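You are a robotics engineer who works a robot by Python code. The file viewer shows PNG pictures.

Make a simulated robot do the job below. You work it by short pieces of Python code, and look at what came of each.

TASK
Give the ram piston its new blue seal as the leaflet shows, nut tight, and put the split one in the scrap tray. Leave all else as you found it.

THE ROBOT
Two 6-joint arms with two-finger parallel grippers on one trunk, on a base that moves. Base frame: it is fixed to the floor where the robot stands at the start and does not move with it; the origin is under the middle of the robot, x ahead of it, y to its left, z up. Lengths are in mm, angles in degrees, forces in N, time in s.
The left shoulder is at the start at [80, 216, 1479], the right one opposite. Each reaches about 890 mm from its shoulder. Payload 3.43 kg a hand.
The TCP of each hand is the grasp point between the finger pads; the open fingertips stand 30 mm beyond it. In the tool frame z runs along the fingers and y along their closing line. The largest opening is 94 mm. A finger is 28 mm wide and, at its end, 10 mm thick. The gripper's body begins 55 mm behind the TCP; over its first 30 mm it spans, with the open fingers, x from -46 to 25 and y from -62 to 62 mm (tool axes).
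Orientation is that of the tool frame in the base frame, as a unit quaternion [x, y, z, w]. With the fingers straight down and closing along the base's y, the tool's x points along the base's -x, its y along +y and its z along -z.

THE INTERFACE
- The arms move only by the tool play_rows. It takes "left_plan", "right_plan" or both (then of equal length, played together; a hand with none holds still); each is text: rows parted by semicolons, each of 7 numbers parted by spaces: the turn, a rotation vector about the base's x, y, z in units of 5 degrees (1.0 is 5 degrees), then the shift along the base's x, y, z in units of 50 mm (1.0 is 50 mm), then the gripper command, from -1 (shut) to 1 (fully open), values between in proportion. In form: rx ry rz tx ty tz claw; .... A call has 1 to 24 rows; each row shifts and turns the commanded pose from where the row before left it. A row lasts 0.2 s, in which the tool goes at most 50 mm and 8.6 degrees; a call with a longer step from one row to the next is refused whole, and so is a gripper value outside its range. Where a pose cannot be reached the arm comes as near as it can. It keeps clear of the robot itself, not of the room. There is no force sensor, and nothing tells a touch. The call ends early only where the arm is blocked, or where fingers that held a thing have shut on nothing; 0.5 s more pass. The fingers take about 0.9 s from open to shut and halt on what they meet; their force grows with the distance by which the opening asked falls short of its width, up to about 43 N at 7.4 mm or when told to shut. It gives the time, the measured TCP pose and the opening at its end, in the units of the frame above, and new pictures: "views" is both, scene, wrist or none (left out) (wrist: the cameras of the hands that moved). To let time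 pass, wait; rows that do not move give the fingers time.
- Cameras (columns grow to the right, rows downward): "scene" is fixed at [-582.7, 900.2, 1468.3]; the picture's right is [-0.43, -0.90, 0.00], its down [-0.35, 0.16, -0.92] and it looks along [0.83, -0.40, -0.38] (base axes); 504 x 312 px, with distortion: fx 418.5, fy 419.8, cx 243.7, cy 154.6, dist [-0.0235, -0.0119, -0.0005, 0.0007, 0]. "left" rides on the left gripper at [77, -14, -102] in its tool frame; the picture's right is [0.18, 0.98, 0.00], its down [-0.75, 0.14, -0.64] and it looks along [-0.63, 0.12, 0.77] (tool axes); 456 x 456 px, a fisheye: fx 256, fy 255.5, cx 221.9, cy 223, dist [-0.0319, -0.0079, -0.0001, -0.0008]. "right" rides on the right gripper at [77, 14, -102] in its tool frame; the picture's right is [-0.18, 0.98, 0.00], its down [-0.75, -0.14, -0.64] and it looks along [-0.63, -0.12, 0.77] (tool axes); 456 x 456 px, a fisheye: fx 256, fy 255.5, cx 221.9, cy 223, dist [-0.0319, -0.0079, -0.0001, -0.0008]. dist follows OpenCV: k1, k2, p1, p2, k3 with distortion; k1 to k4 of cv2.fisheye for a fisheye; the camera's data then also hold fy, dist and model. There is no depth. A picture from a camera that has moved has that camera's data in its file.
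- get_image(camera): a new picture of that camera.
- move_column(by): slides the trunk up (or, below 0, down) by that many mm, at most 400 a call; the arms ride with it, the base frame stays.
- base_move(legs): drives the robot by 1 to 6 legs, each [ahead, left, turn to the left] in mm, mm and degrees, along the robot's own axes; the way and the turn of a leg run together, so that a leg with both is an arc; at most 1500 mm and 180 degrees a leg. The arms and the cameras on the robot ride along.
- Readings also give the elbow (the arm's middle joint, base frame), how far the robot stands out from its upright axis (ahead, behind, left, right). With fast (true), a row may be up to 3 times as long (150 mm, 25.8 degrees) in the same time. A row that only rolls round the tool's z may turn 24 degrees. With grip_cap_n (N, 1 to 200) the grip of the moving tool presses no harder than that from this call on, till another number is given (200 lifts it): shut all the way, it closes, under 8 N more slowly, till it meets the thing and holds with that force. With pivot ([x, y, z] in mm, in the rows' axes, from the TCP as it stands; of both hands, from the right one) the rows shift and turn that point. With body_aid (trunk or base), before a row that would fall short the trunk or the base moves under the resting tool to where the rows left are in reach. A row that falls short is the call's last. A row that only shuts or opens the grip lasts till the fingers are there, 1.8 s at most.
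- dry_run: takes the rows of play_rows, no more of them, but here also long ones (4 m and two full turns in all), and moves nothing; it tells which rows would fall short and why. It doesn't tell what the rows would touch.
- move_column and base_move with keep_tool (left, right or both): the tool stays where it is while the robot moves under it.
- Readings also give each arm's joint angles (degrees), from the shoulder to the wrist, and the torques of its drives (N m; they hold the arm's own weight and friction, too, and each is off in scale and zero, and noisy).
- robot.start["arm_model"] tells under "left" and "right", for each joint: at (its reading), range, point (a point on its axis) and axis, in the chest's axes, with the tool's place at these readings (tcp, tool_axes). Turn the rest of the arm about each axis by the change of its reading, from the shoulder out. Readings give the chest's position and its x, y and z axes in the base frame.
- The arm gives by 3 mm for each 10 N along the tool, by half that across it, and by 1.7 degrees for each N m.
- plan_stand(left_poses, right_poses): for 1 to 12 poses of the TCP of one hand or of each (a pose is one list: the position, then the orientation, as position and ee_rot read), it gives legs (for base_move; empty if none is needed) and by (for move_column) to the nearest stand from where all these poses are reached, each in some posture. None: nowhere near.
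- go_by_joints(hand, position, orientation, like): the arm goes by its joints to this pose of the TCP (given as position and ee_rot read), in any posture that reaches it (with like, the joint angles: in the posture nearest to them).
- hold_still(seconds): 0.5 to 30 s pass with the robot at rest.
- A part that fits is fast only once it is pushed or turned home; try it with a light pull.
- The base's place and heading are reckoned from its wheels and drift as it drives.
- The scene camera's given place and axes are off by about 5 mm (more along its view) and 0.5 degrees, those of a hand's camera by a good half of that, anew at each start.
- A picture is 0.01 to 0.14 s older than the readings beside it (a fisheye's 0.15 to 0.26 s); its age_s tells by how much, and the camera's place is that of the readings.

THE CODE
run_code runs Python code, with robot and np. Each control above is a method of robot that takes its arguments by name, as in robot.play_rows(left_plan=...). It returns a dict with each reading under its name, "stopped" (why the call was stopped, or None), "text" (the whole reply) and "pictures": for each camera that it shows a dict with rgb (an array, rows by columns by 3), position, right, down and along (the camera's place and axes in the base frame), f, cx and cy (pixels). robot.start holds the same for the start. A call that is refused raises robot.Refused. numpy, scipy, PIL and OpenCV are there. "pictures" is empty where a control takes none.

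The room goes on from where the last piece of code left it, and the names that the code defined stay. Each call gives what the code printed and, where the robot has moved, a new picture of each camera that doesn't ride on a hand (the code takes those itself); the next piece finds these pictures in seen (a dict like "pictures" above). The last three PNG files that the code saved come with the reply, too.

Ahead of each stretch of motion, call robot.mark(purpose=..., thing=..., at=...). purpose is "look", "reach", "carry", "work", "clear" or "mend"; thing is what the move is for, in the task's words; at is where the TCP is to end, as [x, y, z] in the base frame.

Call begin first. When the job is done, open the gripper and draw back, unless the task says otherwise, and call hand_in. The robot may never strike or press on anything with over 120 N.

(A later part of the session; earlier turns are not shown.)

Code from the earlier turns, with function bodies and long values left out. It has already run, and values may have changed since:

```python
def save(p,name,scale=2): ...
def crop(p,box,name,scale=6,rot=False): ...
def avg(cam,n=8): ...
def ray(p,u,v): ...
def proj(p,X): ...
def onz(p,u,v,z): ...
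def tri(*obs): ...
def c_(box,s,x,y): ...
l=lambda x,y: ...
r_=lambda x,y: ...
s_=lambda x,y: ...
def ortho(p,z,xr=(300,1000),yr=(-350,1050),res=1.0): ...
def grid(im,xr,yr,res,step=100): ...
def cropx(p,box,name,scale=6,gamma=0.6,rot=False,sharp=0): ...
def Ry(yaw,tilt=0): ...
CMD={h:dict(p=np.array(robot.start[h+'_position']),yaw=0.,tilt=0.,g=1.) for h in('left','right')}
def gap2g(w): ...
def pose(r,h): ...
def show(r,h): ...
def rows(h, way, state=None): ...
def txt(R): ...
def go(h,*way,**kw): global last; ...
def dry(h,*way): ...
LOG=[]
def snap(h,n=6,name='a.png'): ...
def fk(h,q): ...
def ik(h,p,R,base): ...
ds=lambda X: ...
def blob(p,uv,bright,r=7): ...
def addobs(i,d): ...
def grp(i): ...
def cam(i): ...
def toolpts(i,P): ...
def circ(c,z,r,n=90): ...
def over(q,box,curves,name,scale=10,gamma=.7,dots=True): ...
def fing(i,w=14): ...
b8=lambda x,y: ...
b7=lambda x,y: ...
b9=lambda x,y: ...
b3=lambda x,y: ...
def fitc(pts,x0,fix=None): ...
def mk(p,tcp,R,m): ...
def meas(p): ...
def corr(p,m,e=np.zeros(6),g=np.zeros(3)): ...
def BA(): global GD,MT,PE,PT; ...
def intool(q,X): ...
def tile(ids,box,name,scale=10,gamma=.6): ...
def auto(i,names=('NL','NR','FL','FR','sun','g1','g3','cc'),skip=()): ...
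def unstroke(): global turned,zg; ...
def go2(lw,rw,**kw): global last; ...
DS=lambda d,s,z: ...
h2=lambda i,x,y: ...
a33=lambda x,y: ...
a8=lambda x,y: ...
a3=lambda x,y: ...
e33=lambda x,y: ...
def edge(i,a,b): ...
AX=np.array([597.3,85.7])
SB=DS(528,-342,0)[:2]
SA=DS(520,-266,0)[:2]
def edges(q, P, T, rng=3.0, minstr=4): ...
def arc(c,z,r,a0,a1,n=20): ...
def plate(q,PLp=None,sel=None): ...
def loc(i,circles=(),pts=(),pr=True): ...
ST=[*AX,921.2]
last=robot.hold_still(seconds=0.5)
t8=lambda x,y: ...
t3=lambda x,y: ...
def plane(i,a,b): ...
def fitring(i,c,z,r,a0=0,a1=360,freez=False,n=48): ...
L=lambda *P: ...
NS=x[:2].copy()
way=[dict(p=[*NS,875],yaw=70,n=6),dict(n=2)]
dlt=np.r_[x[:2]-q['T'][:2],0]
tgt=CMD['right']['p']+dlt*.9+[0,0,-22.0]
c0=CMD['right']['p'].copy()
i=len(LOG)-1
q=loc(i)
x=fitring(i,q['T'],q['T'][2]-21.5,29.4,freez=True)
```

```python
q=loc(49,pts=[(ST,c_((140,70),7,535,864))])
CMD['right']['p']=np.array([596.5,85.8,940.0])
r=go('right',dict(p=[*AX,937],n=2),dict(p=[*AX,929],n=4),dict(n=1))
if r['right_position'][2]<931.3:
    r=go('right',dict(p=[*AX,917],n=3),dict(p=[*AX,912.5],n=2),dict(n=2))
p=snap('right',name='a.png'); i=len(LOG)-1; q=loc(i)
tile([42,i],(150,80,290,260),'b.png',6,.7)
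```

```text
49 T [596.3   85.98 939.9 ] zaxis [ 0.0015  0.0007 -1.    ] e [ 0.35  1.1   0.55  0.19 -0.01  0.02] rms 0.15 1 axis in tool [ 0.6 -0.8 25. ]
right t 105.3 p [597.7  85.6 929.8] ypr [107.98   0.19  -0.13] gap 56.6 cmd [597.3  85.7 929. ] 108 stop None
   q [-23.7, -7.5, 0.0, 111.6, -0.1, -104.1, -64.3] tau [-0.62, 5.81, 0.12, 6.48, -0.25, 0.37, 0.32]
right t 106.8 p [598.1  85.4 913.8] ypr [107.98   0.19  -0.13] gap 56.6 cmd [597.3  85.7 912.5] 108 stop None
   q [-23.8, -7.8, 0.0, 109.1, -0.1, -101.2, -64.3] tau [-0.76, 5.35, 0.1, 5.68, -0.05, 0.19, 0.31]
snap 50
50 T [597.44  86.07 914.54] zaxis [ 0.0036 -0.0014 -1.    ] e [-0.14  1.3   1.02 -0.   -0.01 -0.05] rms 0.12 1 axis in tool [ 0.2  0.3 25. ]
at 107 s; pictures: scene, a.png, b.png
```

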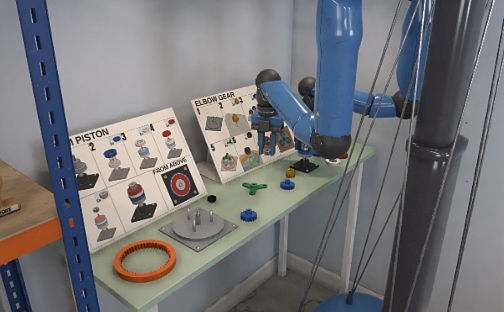

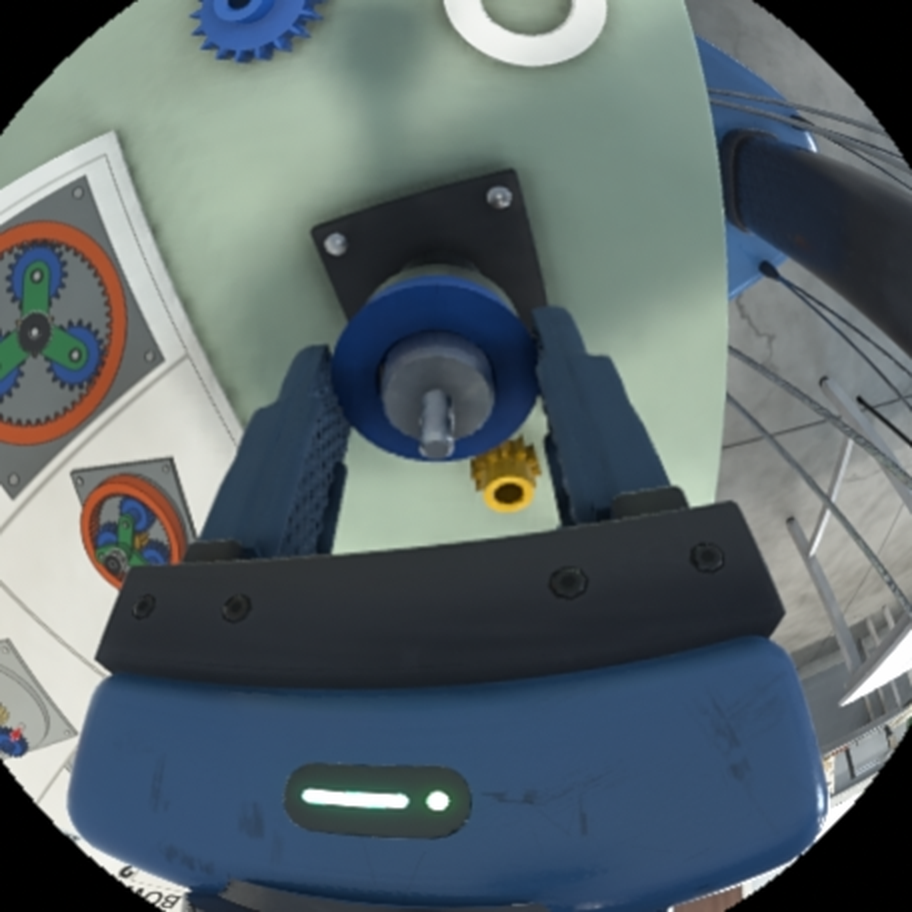

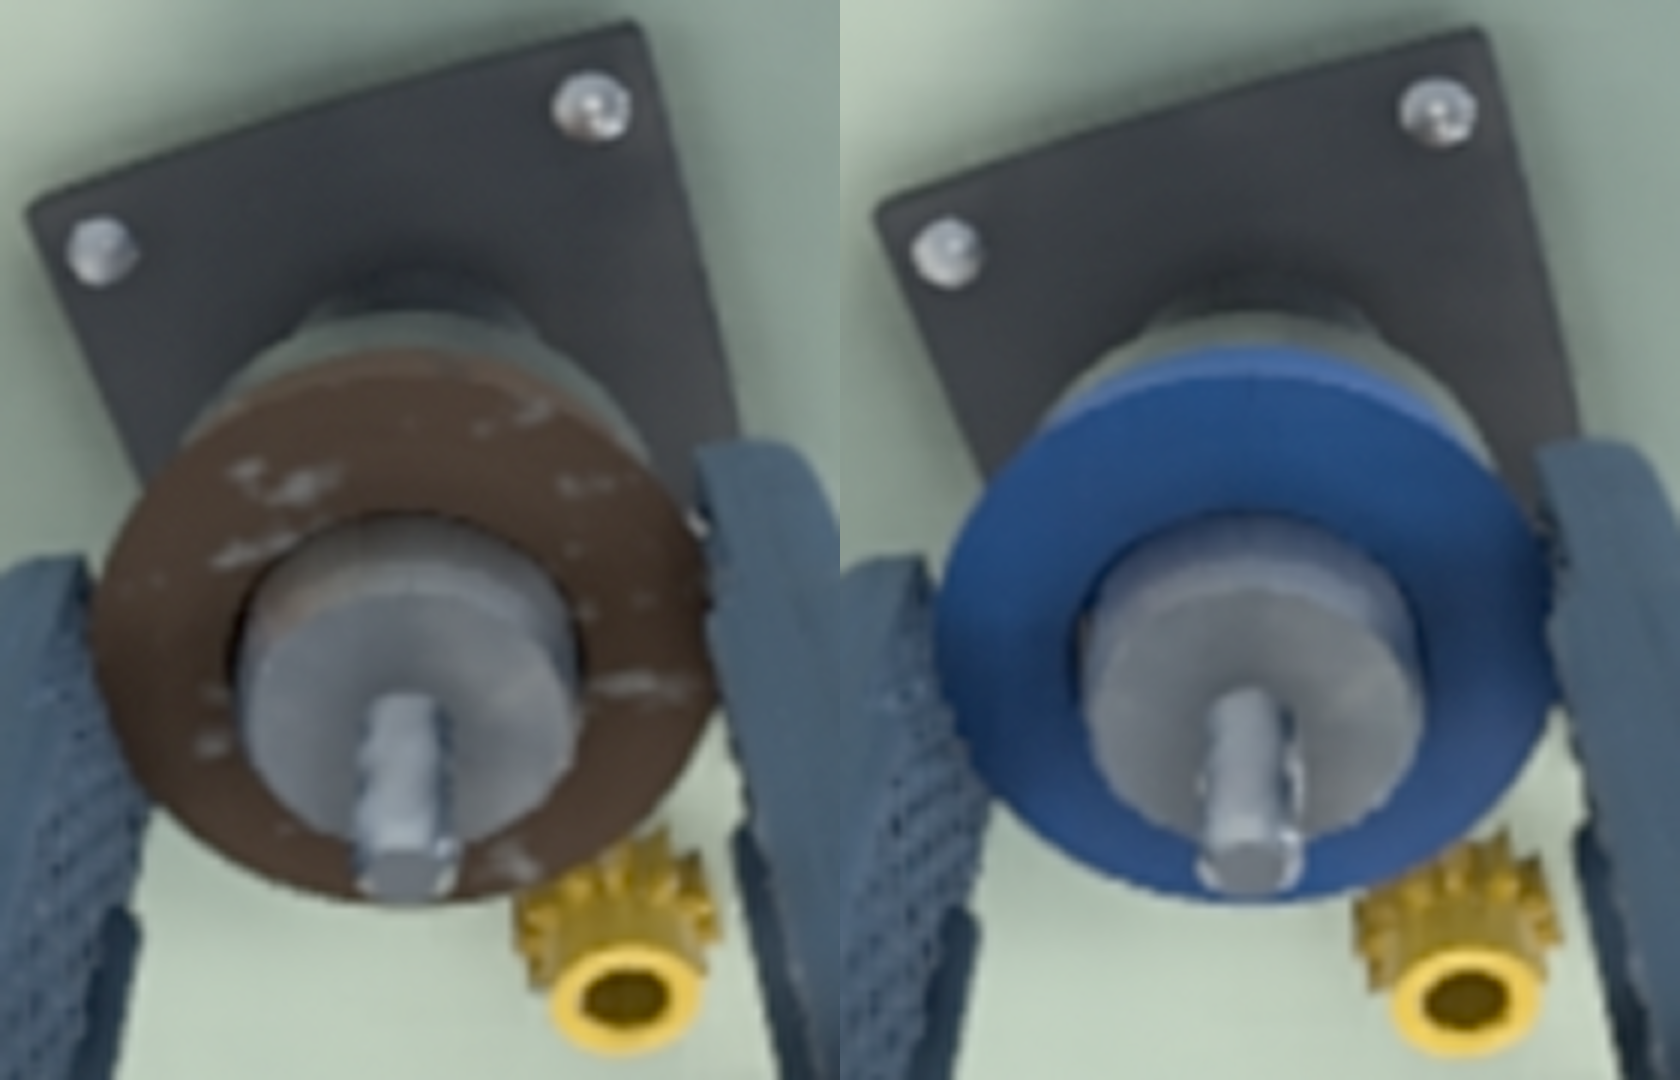

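```python
robot.mark(purpose='clear',thing='new blue seal on the piston',at=[*AX,945])
go('right',dict(g=gap2g(72),n=1))
robot.mark(purpose='reach',thing='white ring of the piston',at=[*SA,852])
go('right',dict(p=[*AX,945],n=2),dict(p=DS(555,-232,942),v=28),dict(p=[*SA,890],v=35),dict(p=[*SA,873],n=1),dict(n=2))
p=snap('right',name='a.png'); i=len(LOG)-1; q=cam(i)
x=fitring(i,SA,830.5,27.7,-10,215); x=fitring(i,SA,830.5,27.7,-10,215,freez=True)
over(q,(140,90,300,250),[circ(x,x[2],27.7),circ(x,x[2],15.5)],'b.png',7,.9); print(q['T'])
fitring(39,AX,903,27.7,-10,215,freez=True);
```

```text
right t 107.6 p [597.1  85.7 911.9] ypr [107.98   0.19  -0.13] gap 71.9 cmd [597.3  85.7 912.5] 108 stop None
   q [-23.8, -7.8, 0.0, 108.9, -0.1, -101.0, -64.3] tau [-0.61, 5.75, 0.03, 6.85, -0.09, 0.19, 0.31]
right t 109.9 p [584.3 -34.8 873.6] ypr [107.98   0.19  -0.13] gap 71.9 cmd [583.1 -34.6 873. ] 108 stop None
   q [-3.7, -20.5, 0.0, 112.4, -0.1, -91.8, -84.3] tau [-1.02, 1.2, 0.02, 6.87, -0.18, 0.12, 0.36]
snap 51
ring 51 [585.01 -36.31 830.5   27.19] rms 0.17 48 in tool [ 1.3 -0.5 42.5]
ring 51 [584.89 -34.89 827.84  27.7 ] rms 0.17 48 in tool [-0.1 -0.8 45.2]
[584.05555458 -35.25238121 873.03084905]
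ring 39 [597.4   86.66 902.78  27.7 ] rms 0.49 46 in tool [ 0.2 -0.3 22.2]
at 110 s; pictures: scene, a.png, b.png
```

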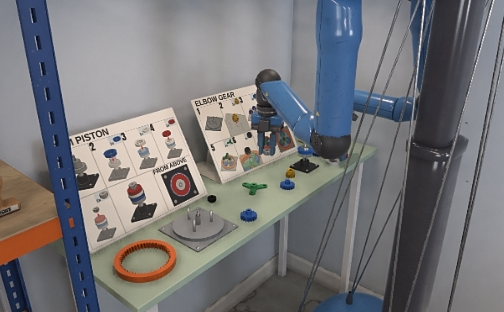

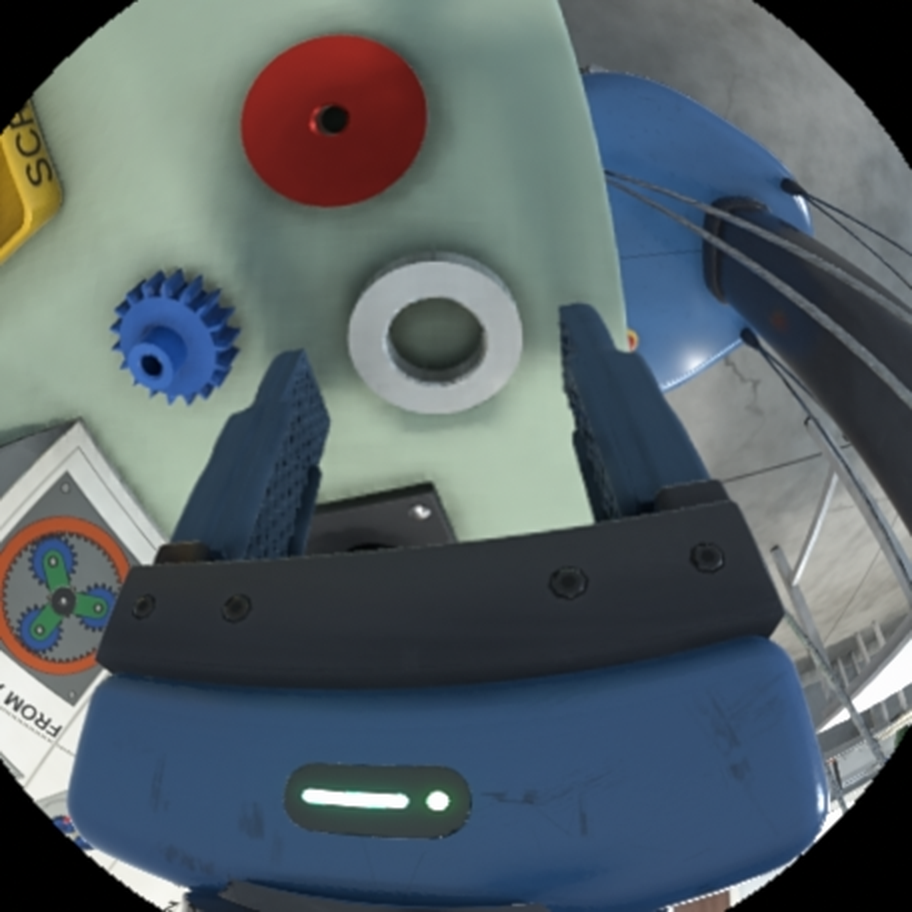

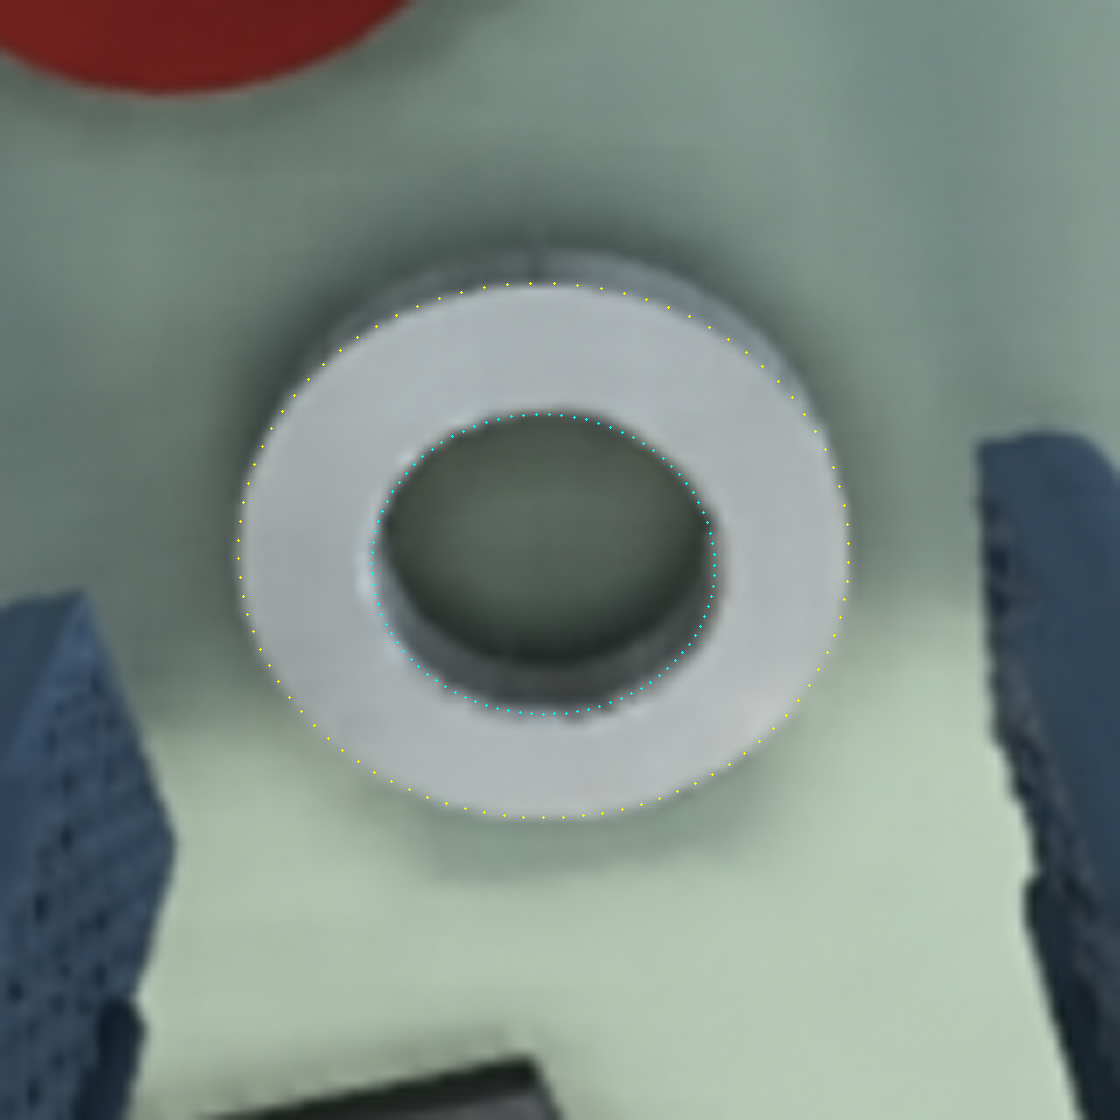

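```python
tgt=CMD['right']['p']+[0.8,-0.2,0]; tgt[2]=851.7
go('right',dict(p=tgt+[0,0,7],g=gap2g(68),n=2),dict(p=tgt,g=gap2g(64),n=2),dict(g=-1,n=1))
p=snap('right',name='a.png'); i=len(LOG)-1; q=cam(i)
x=fitring(i,q['T'],q['T'][2]-22,27.5,freez=True)
if 52<last['right_finger_gap']<55:
    robot.mark(purpose='carry',thing='white ring onto the piston',at=[*AX,925])
    go('right',dict(p=tgt+[0,0,12],n=1),dict(p=tgt+[0,0,40],n=1),dict(p=DS(552,-235,962),v=30),dict(p=[*AX,963],n=3),dict(p=[*AX,940],n=3),dict(n=3))
    p=snap('right',name='a.png'); i=len(LOG)-1; q=loc(i)
    over(q,(140,70,300,250),[plate(q)[0],circ(AX,921.2,3.3,20),circ(AX,903,4,20),circ(AX,903,14.6,40),circ(AX,893,29.3,60)],'b.png',7,.8)
    tile([40,i-1,i],(155,125,285,240),'c.png',4,.8)
```

```text
right t 112.1 p [584.7 -34.4 851.2] ypr [107.98   0.19  -0.13] gap 53.6 cmd [583.9 -34.8 851.7] 108 stop None
   q [-3.7, -19.9, 0.0, 108.0, -0.1, -88.0, -84.3] tau [-0.55, 2.0, 0.07, 6.43, -0.13, 0.23, 0.32]
snap 52
ring 52 [584.77 -34.74 828.43  27.5 ] rms 0.45 45 in tool [-0.  -0.2 21.9]
right t 115.0 p [598.4  84.5 939.1] ypr [107.98   0.19  -0.13] gap 53.6 cmd [597.3  85.7 940. ] 108 stop None
   q [-23.7, -7.5, 0.0, 113.3, -0.1, -105.8, -64.4] tau [-0.45, 6.15, 0.05, 6.82, -0.1, 0.1, 0.31]
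snap 53
53 T [596.92  85.35 939.38] zaxis [ 0.0028 -0.0019 -1.    ] e [-0.64  1.15  0.51  0.01  0.01 -0.04] rms 0.12 1 axis in tool [-0.3 -0.4 25. ]
at 115 s; pictures: scene, a.png, b.png, c.png
```

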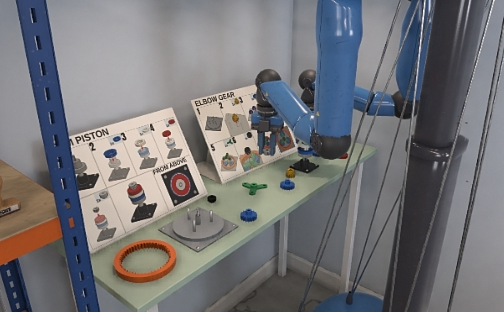

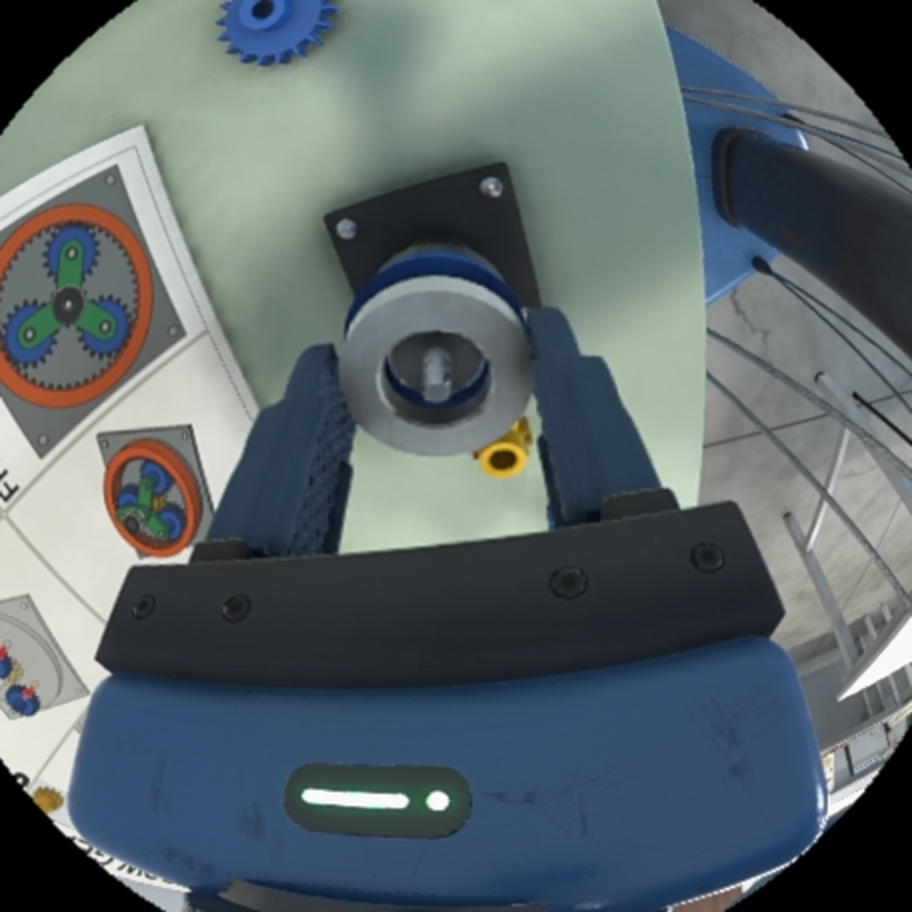

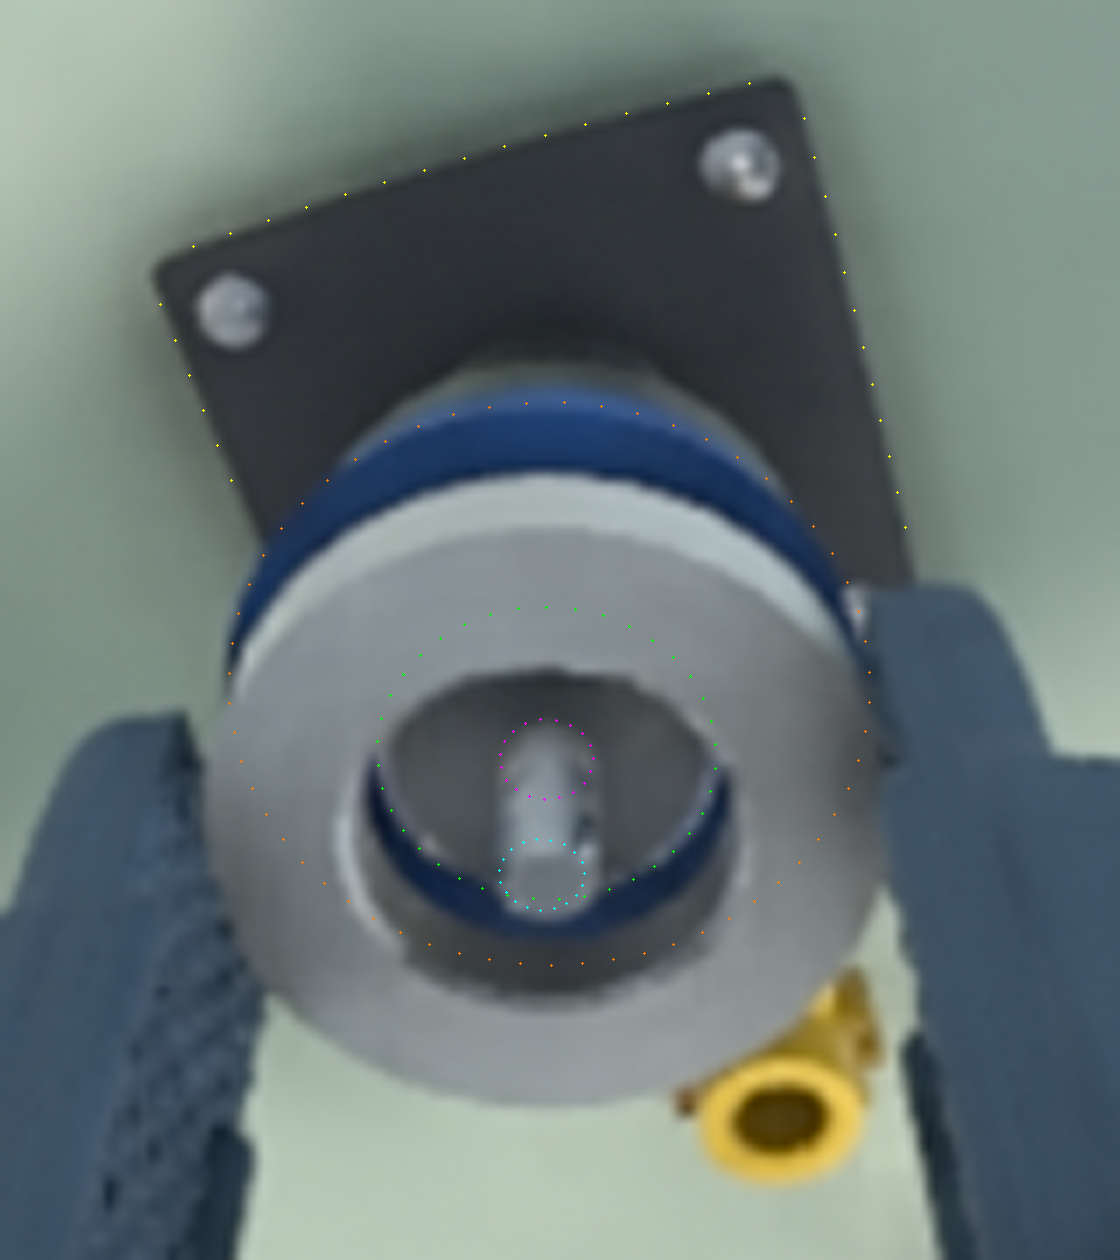

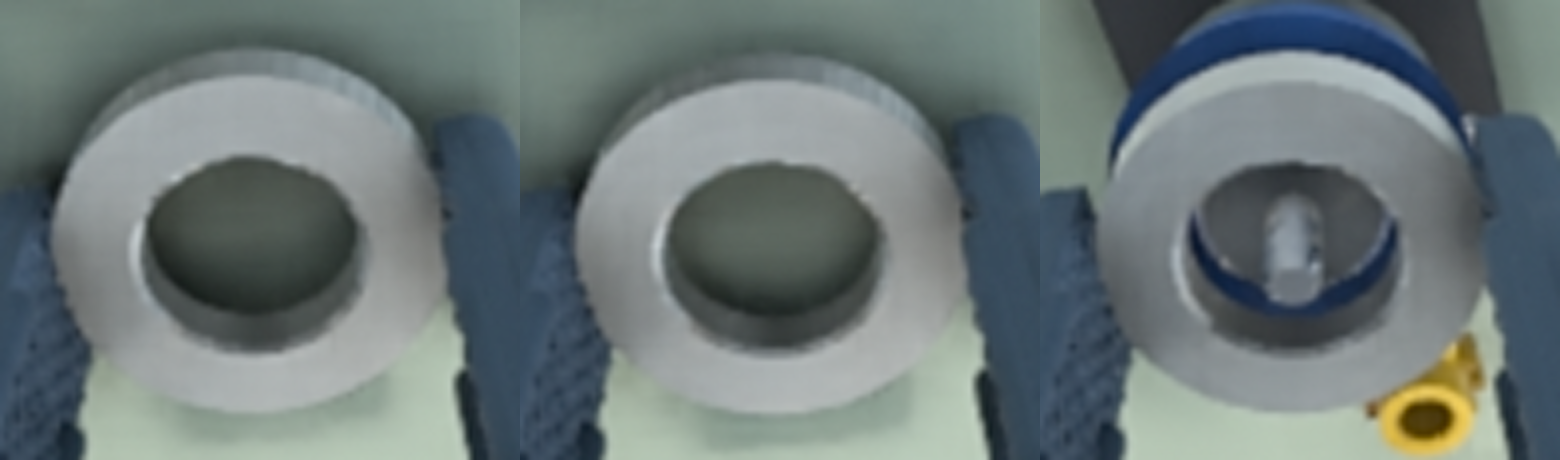

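```python
q=loc(53,pts=[(ST,c_((140,70),7,546,884))])
CMD['right']['p']=np.array([597.15,85.3,939.4])
r=go('right',dict(p=[*AX,937],n=1),dict(p=[*AX,929],n=4),dict(n=1))
if r['right_position'][2]<931.3:
    r=go('right',dict(p=[*AX,922.8],n=2),dict(n=2))
p=snap('right',name='a.png'); i=len(LOG)-1; q=loc(i)
tile([39,i],(150,80,290,260),'b.png',6,.7)
```

```text
53 T [597.26  84.94 938.94] zaxis [ 0.0002  0.002  -1.    ] e [-0.29  0.74  0.07  0.23  0.16 -0.02] rms 0.20 2 axis in tool [-0.7 -0.2 25. ]
right t 116.3 p [597.3  85.2 928.8] ypr [107.98   0.19  -0.13] gap 53.6 cmd [597.3  85.7 929. ] 108 stop None
   q [-23.8, -7.7, 0.0, 111.7, -0.1, -104.0, -64.3] tau [-0.56, 5.72, 0.13, 6.73, -0.14, 0.21, 0.31]
right t 117.2 p [598.4  84.5 924.8] ypr [107.98   0.19  -0.13] gap 53.6 cmd [597.3  85.7 922.8] 108 stop None
   q [-23.8, -7.7, 0.0, 111.0, -0.1, -103.3, -64.3] tau [-0.58, 4.78, 0.04, 6.02, -0.09, 0.35, 0.35]
snap 54
54 T [596.94  85.43 925.73] zaxis [ 0.0024 -0.0011 -1.    ] e [-0.66  1.08  0.93 -0.01 -0.   -0.04] rms 0.13 1 axis in tool [-0.2 -0.4 25. ]
at 117 s; pictures: scene, a.png, b.png
```

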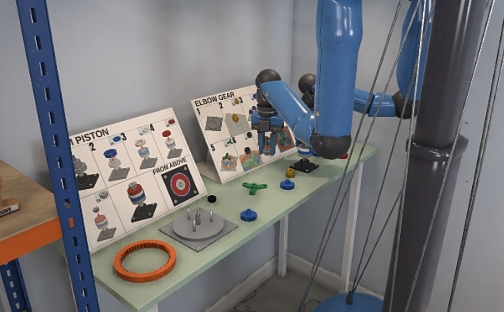

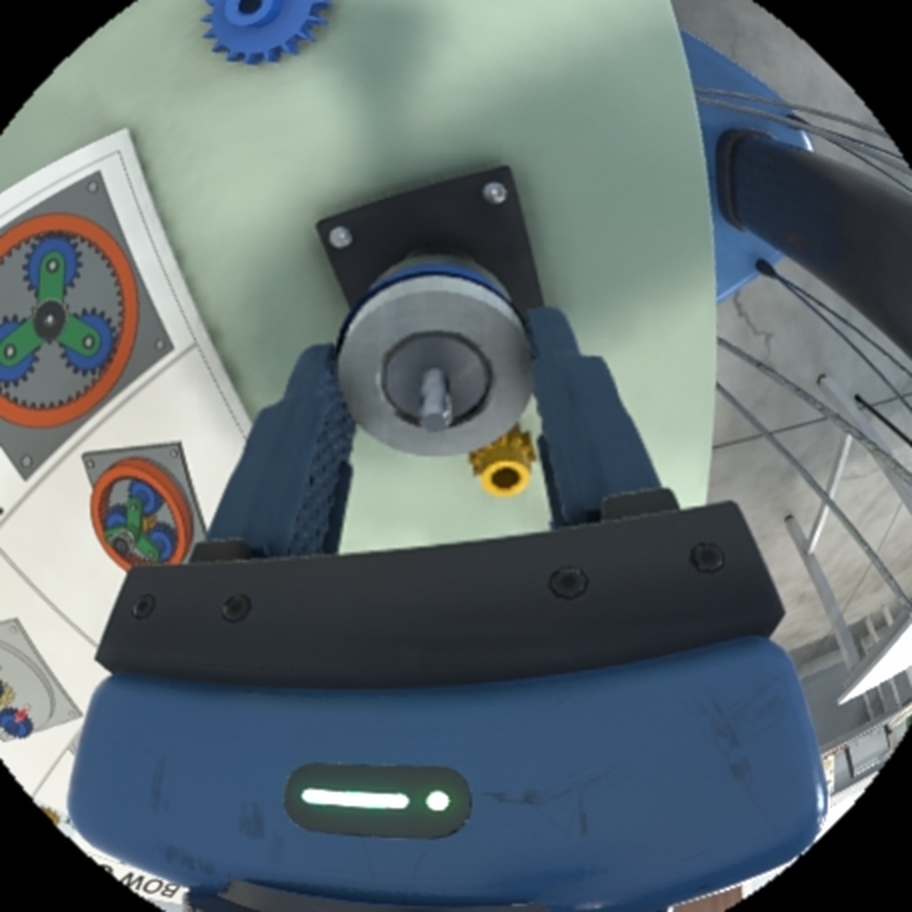

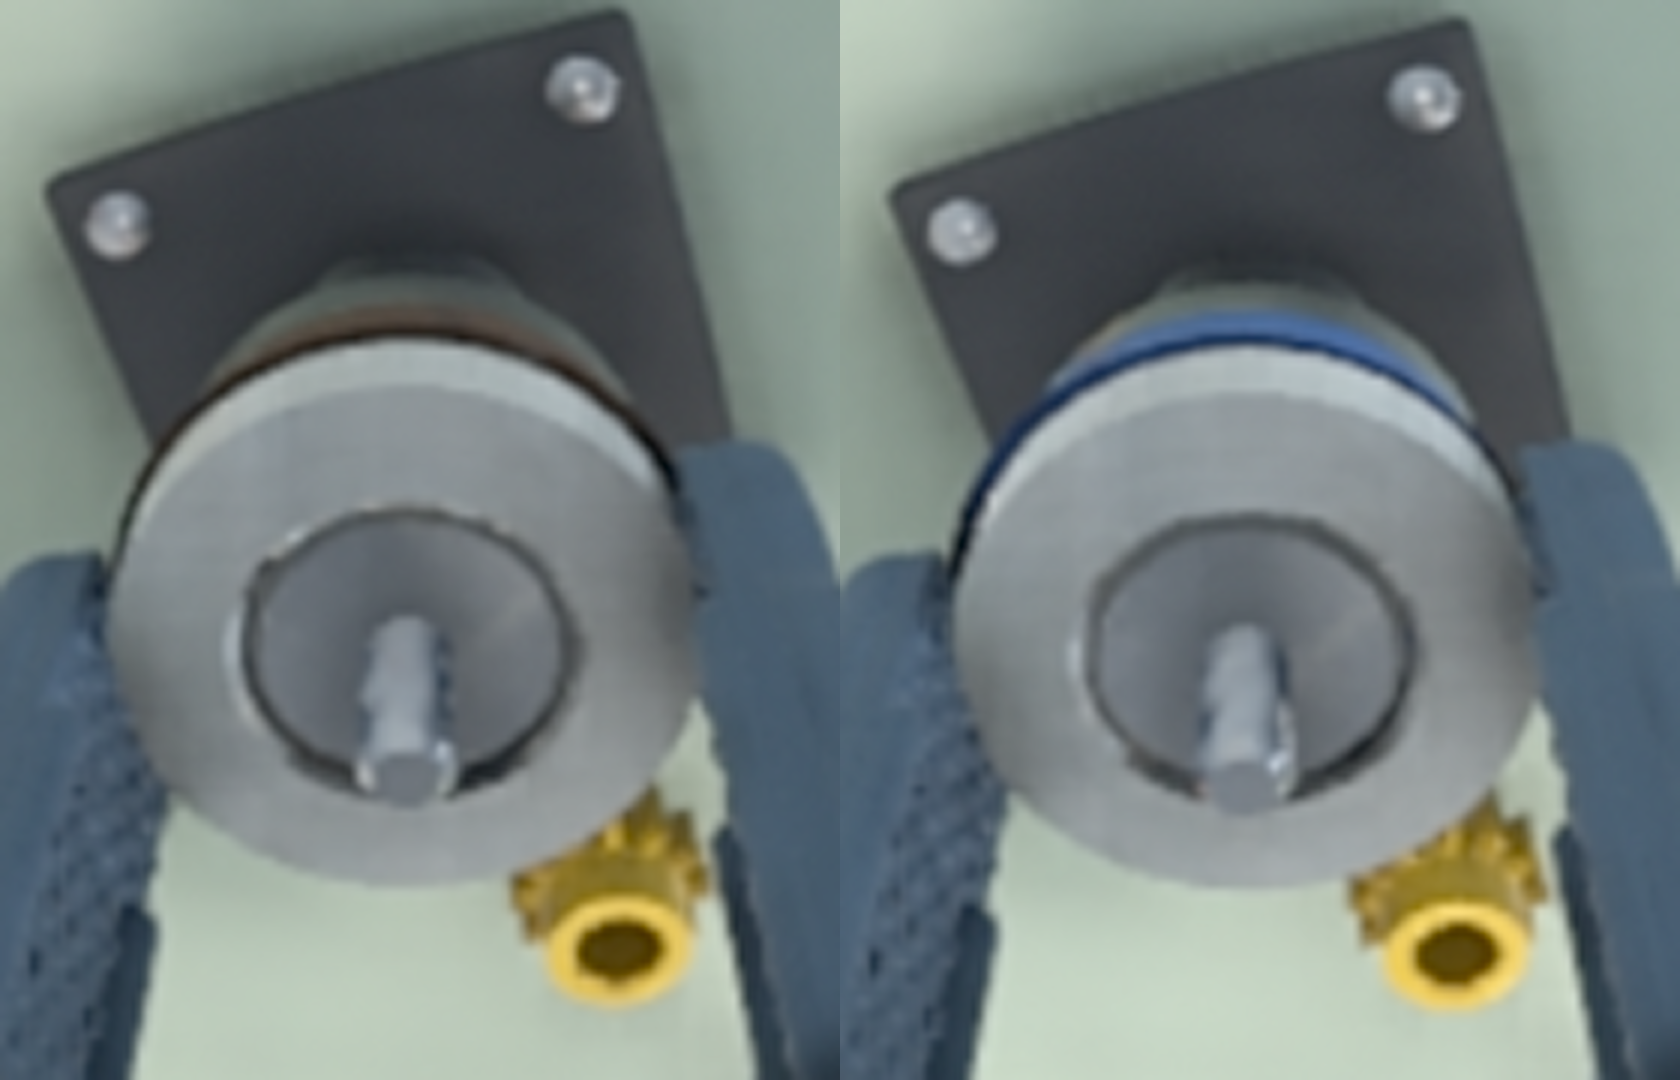

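```python
robot.mark(purpose='clear',thing='white ring on the piston',at=[*AX,950])
go('right',dict(p=[*AX,924.8],n=1),dict(g=gap2g(70),n=1))
robot.mark(purpose='reach',thing='red disc of the piston',at=[*SB,852])
x=fitring(51,SB,829.3,25.9); SBn=x[:2]-(cam(51)['T'][:2]-SA)-[0.15,0.4]; print(SBn)
go('right',dict(p=[*AX,950],n=2),dict(p=DS(562,-232,947),v=28),dict(p=[*SBn,890],v=35),dict(p=[*SBn,872],g=gap2g(68),n=1),dict(n=2))
p=snap('right',name='a.png'); i=len(LOG)-1; q=cam(i)
x=fitring(i,SBn,829.5,25.9,-10,215); x=fitring(i,SBn,829.5,25.9,-10,215,freez=True)
over(q,(140,90,300,250),[circ(x,x[2],25.9),circ(x,x[2],4.7,24)],'b.png',7,.9); print(q['T'])
fitring(34,AX,913,25.9,freez=True);fitring(35,SB,830,25.9,freez=True);
```

```text
right t 118.1 p [598.5  84.6 924.5] ypr [107.98   0.19  -0.13] gap 70.2 cmd [597.3  85.7 924.8] 108 stop None
   q [-23.8, -7.7, 0.0, 111.0, -0.1, -103.3, -64.3] tau [-0.32, 6.04, 0.06, 6.53, -0.09, 0.18, 0.29]
ring 51 [ 621.53 -102.32  829.3    25.79] rms 0.10 48 in tool [ 75.3 -14.9  43.8]
[ 620.38357036 -102.01946657]
right t 120.6 p [ 621.8 -103.6  874.4] ypr [107.98   0.     0.  ] gap 67.3 cmd [ 620.4 -102.   872. ] 108 stop None
   q [14.8, -17.3, 0.0, 110.2, 0.0, -93.0, -102.9] tau [-1.11, 2.34, 0.03, 6.86, -0.15, 0.18, 0.36]
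snap 55
ring 55 [ 621.61 -102.48  829.5    25.9 ] rms 0.09 48 in tool [-1.4 -0.7 44.8]
ring 55 [ 621.61 -102.48  829.5    25.9 ] rms 0.09 48 in tool [-1.4 -0.7 44.8]
[ 621.44243116 -104.04600696  874.30910096]
ring 34 [597.32  85.73 913.    25.9 ] rms 0.38 46 in tool [ 0.4 -0.2 21.5]
ring 35 [ 620.66 -102.41  829.88   25.9 ] rms 0.35 46 in tool [ 0.7 -0.2 21.1]
at 121 s; pictures: scene, a.png, b.png
```

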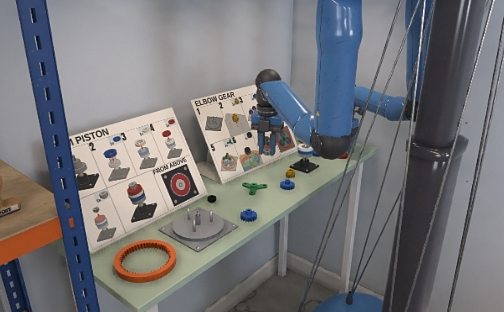

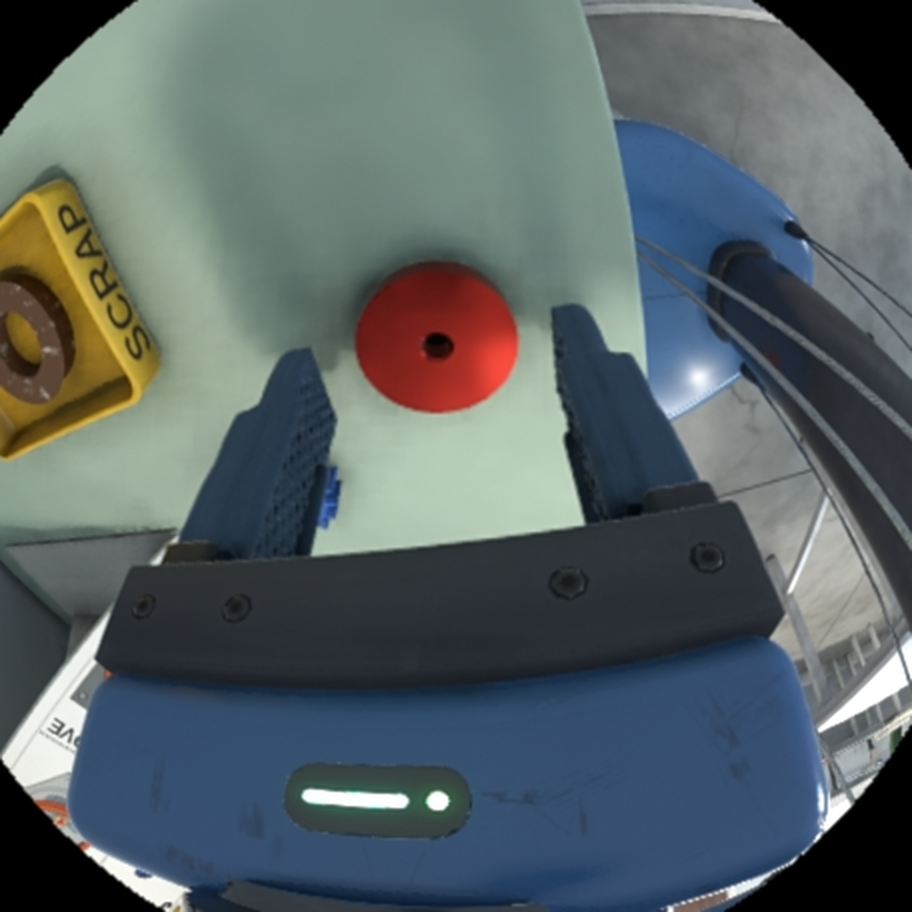

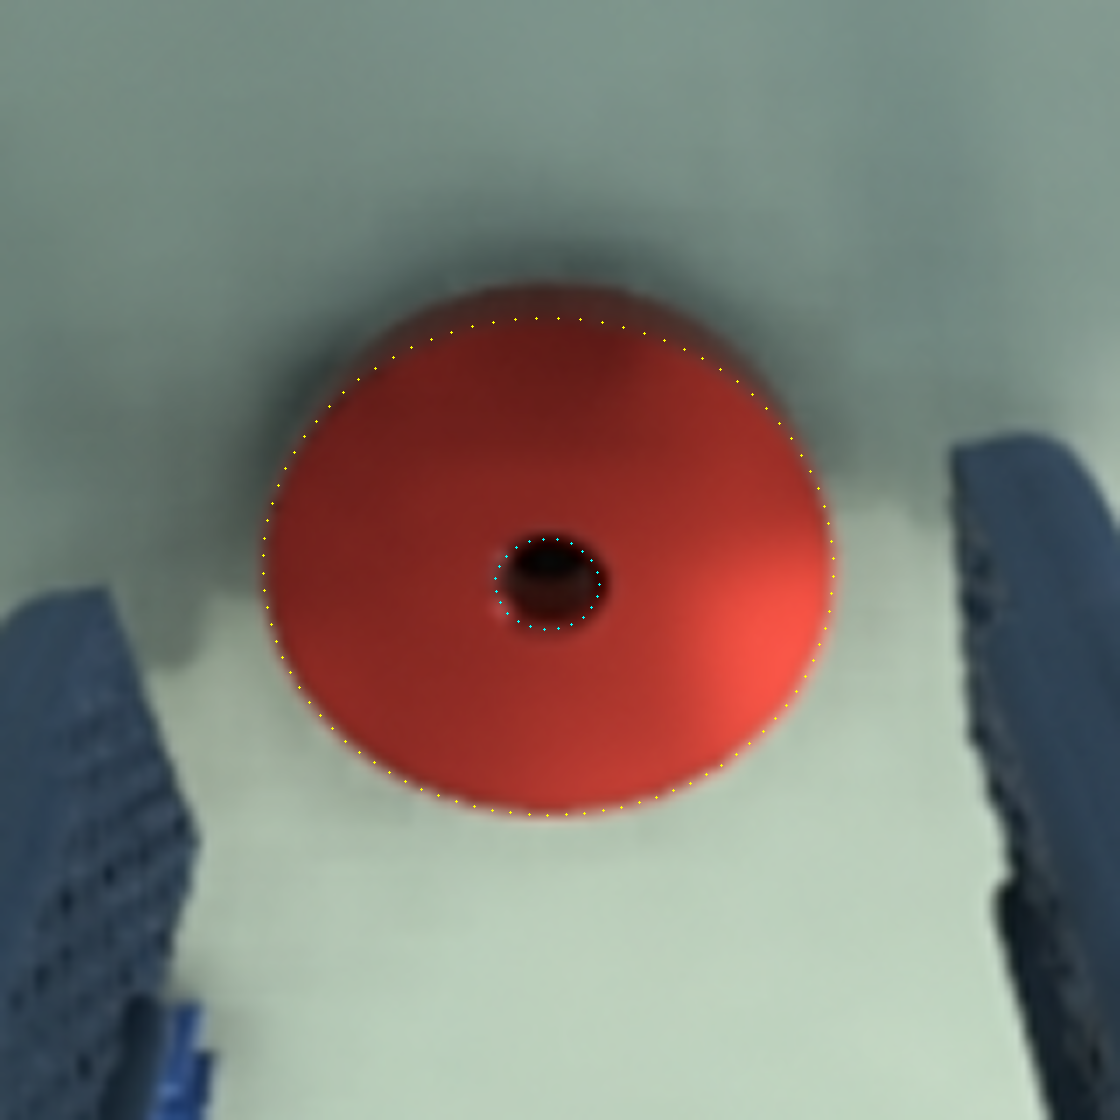

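```python
CMD['right']['p']=np.array([621.3,-103.0,874.3])
tgt=CMD['right']['p']+[0.1,1.7,-23.1]
go('right',dict(p=tgt+[0,0,7],g=gap2g(64),n=2),dict(p=tgt,g=gap2g(60),n=2),dict(g=-1,n=1))
p=snap('right',name='a.png'); i=len(LOG)-1; q=cam(i)
x=fitring(i,q['T'],q['T'][2]-22,25.9,freez=True)
if 49<last['right_finger_gap']<52:
    robot.mark(purpose='carry',thing='red disc onto the piston',at=[*AX,934])
    go('right',dict(p=tgt+[0,0,12],n=1),dict(p=tgt+[0,0,40],n=1),dict(p=DS(560,-235,963),v=35),dict(p=[*AX,964],n=3),dict(p=[*AX,957],n=2),dict(n=3))
    p=snap('right',name='a.png'); i=len(LOG)-1; q=loc(i)
    over(q,(140,70,300,250),[plate(q)[0],circ(AX,921.2,3.3,20),circ(AX,903,27.5,60),circ(AX,893,29.3,60)],'b.png',7,.7)
    tile([35,i-1,i],(155,125,285,240),'c.png',4,.8)
```

```text
right t 122.8 p [ 621.3 -101.5  850. ] ypr [107.98   0.09  -0.07] gap 50.7 cmd [ 621.4 -101.3  851.2] 108 stop None
   q [14.2, -16.9, 0.0, 105.5, 0.0, -88.7, -102.3] tau [-0.33, 2.51, 0.07, 6.55, -0.16, 0.22, 0.3]
snap 56
ring 56 [ 621.69 -103.43  828.89   25.9 ] rms 0.36 46 in tool [ 1.4 -0.2 20.5]
right t 125.7 p [597.6  87.2 955.3] ypr [107.98   0.09  -0.07] gap 50.7 cmd [597.3  85.7 957. ] 108 stop None
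   q [-23.9, -6.7, 0.0, 115.6, 0.0, -108.8, -64.1] tau [-0.4, 6.58, -0.12, 6.97, -0.09, 0.14, 0.3]
snap 57
57 T [596.86  87.55 955.76] zaxis [ 0.0004 -0.0001 -1.    ] e [-0.29  0.55  0.59  0.02  0.01  0.  ] rms 0.10 0 axis in tool [ 1.9  0.2 25. ]
at 126 s; pictures: scene, a.png, b.png, c.png
```

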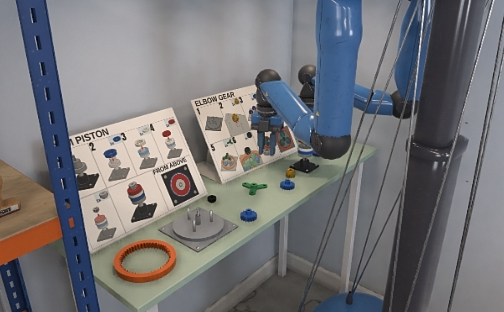

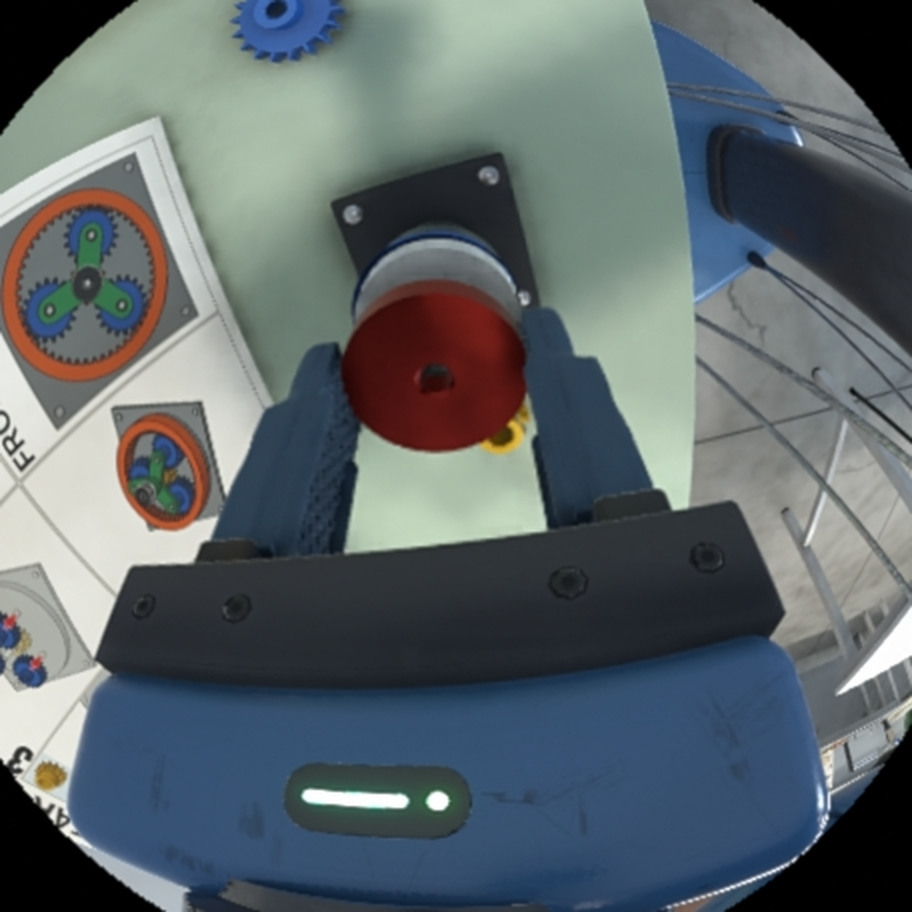

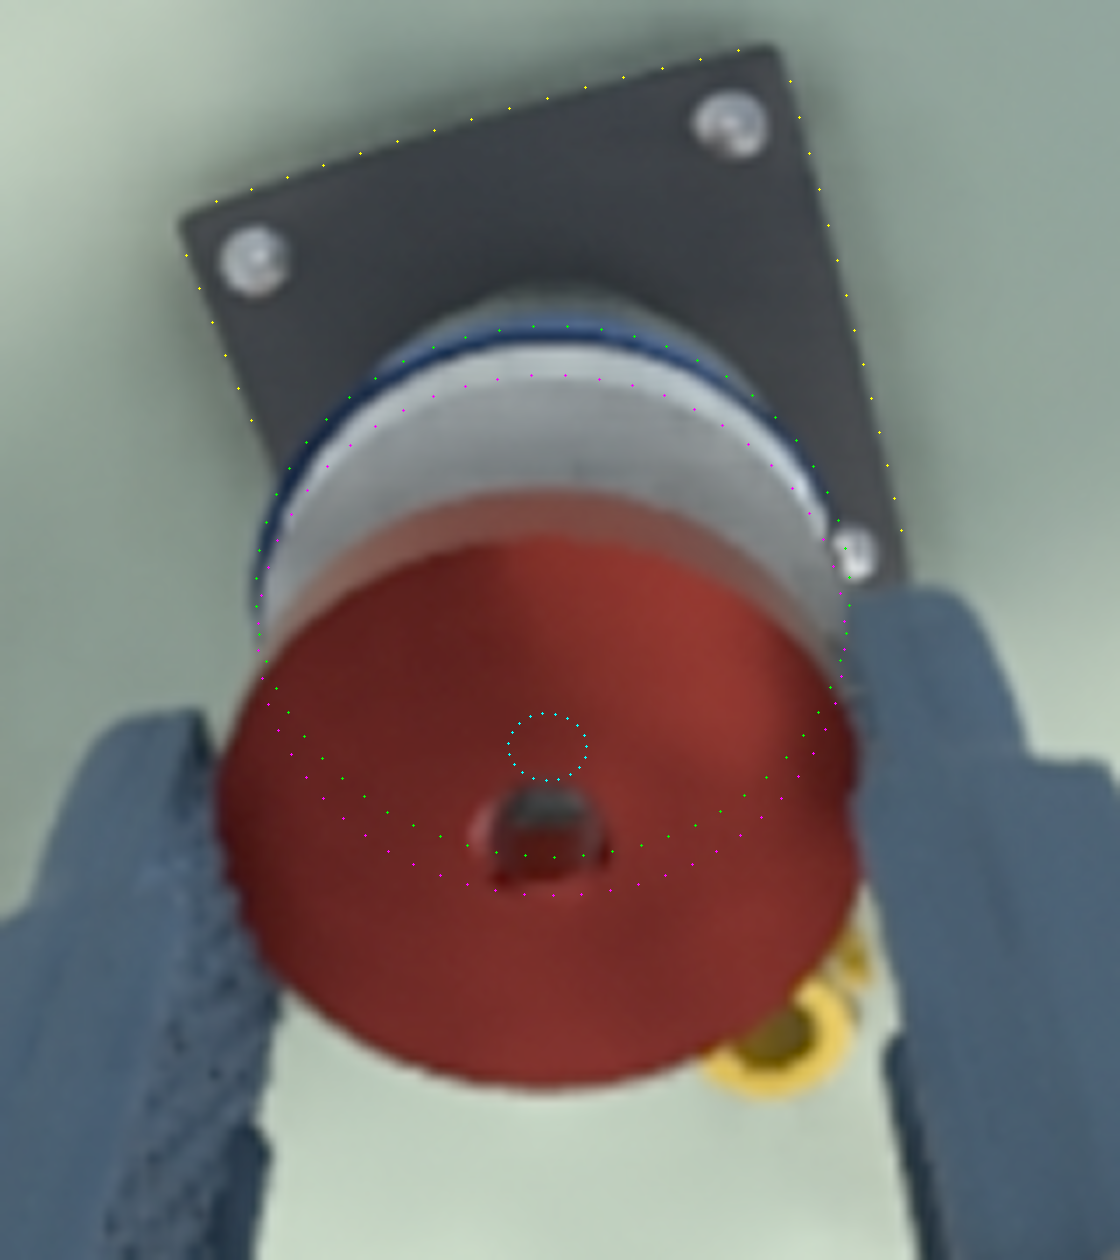

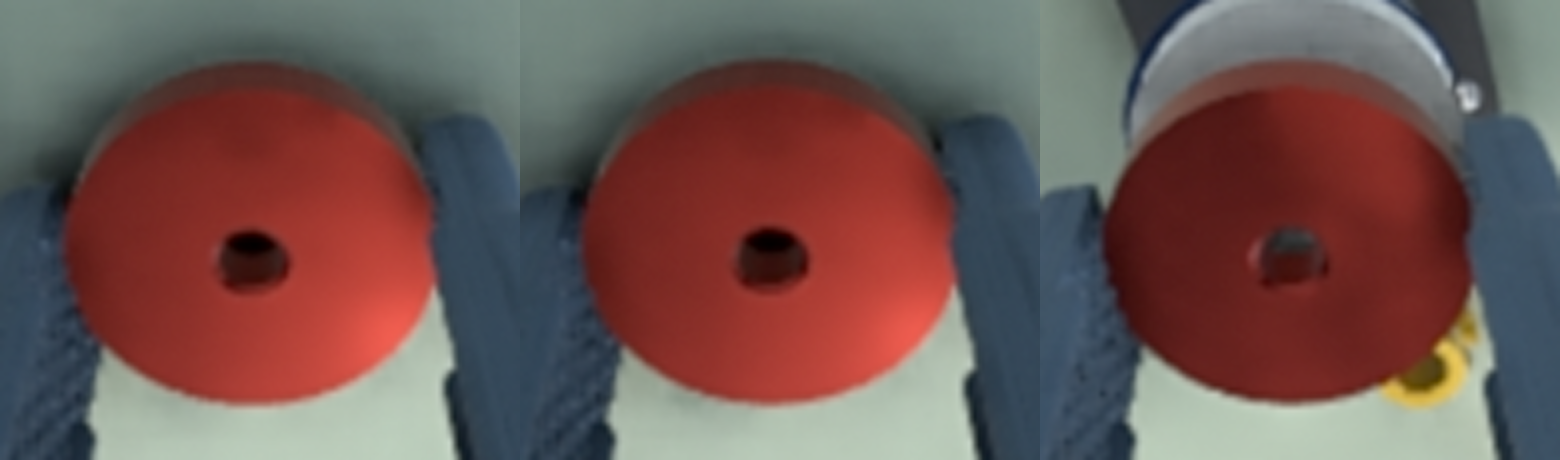

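```python
q=loc(57,circles=[(AX,903,27.5,230,345,20)])
CMD['right']['p']=np.array([596.9,87.3,955.6]); RX=[596.8,86.8]
r=go('right',dict(p=[*RX,954],n=1),dict(p=[*RX,946],n=4),dict(n=1))
if r['right_position'][2]<948.3:
    r=go('right',dict(p=[*RX,936],n=3),dict(p=[*RX,931.5],n=2),dict(n=2))
p=snap('right',name='a.png'); i=len(LOG)-1; q=loc(i)
tile([34,i],(150,80,290,260),'b.png',6,.7)
```

```text
57 T [596.96  91.35 956.11] zaxis [-0.     -0.0288 -0.9996] e [-0.19  4.36  0.95 -1.62  0.03 -0.01] rms 0.18 0 axis in tool [ 4.8  1.2 25.2]
right t 127.0 p [597.1  85.7 946. ] ypr [107.98   0.09  -0.07] gap 50.7 cmd [596.8  86.8 946. ] 108 stop None
   q [-23.9, -7.2, 0.0, 114.2, 0.0, -107.0, -64.1] tau [-0.35, 5.8, 0.16, 6.77, -0.03, 0.23, 0.31]
right t 128.5 p [597.   85.  934.4] ypr [107.98   0.09  -0.07] gap 50.7 cmd [596.8  86.8 931.5] 108 stop None
   q [-23.8, -7.5, 0.0, 112.3, 0.0, -104.9, -64.3] tau [-0.9, 3.54, -0.01, 4.66, -0.02, 0.48, 0.33]
snap 58
58 T [596.48  86.01 934.57] zaxis [ 0.0001 -0.0007 -1.    ] e [-0.15  0.94  0.97  0.   -0.01 -0.02] rms 0.15 1 axis in tool [ 0.5 -0.7 25. ]
at 129 s; pictures: scene, a.png, b.png
```

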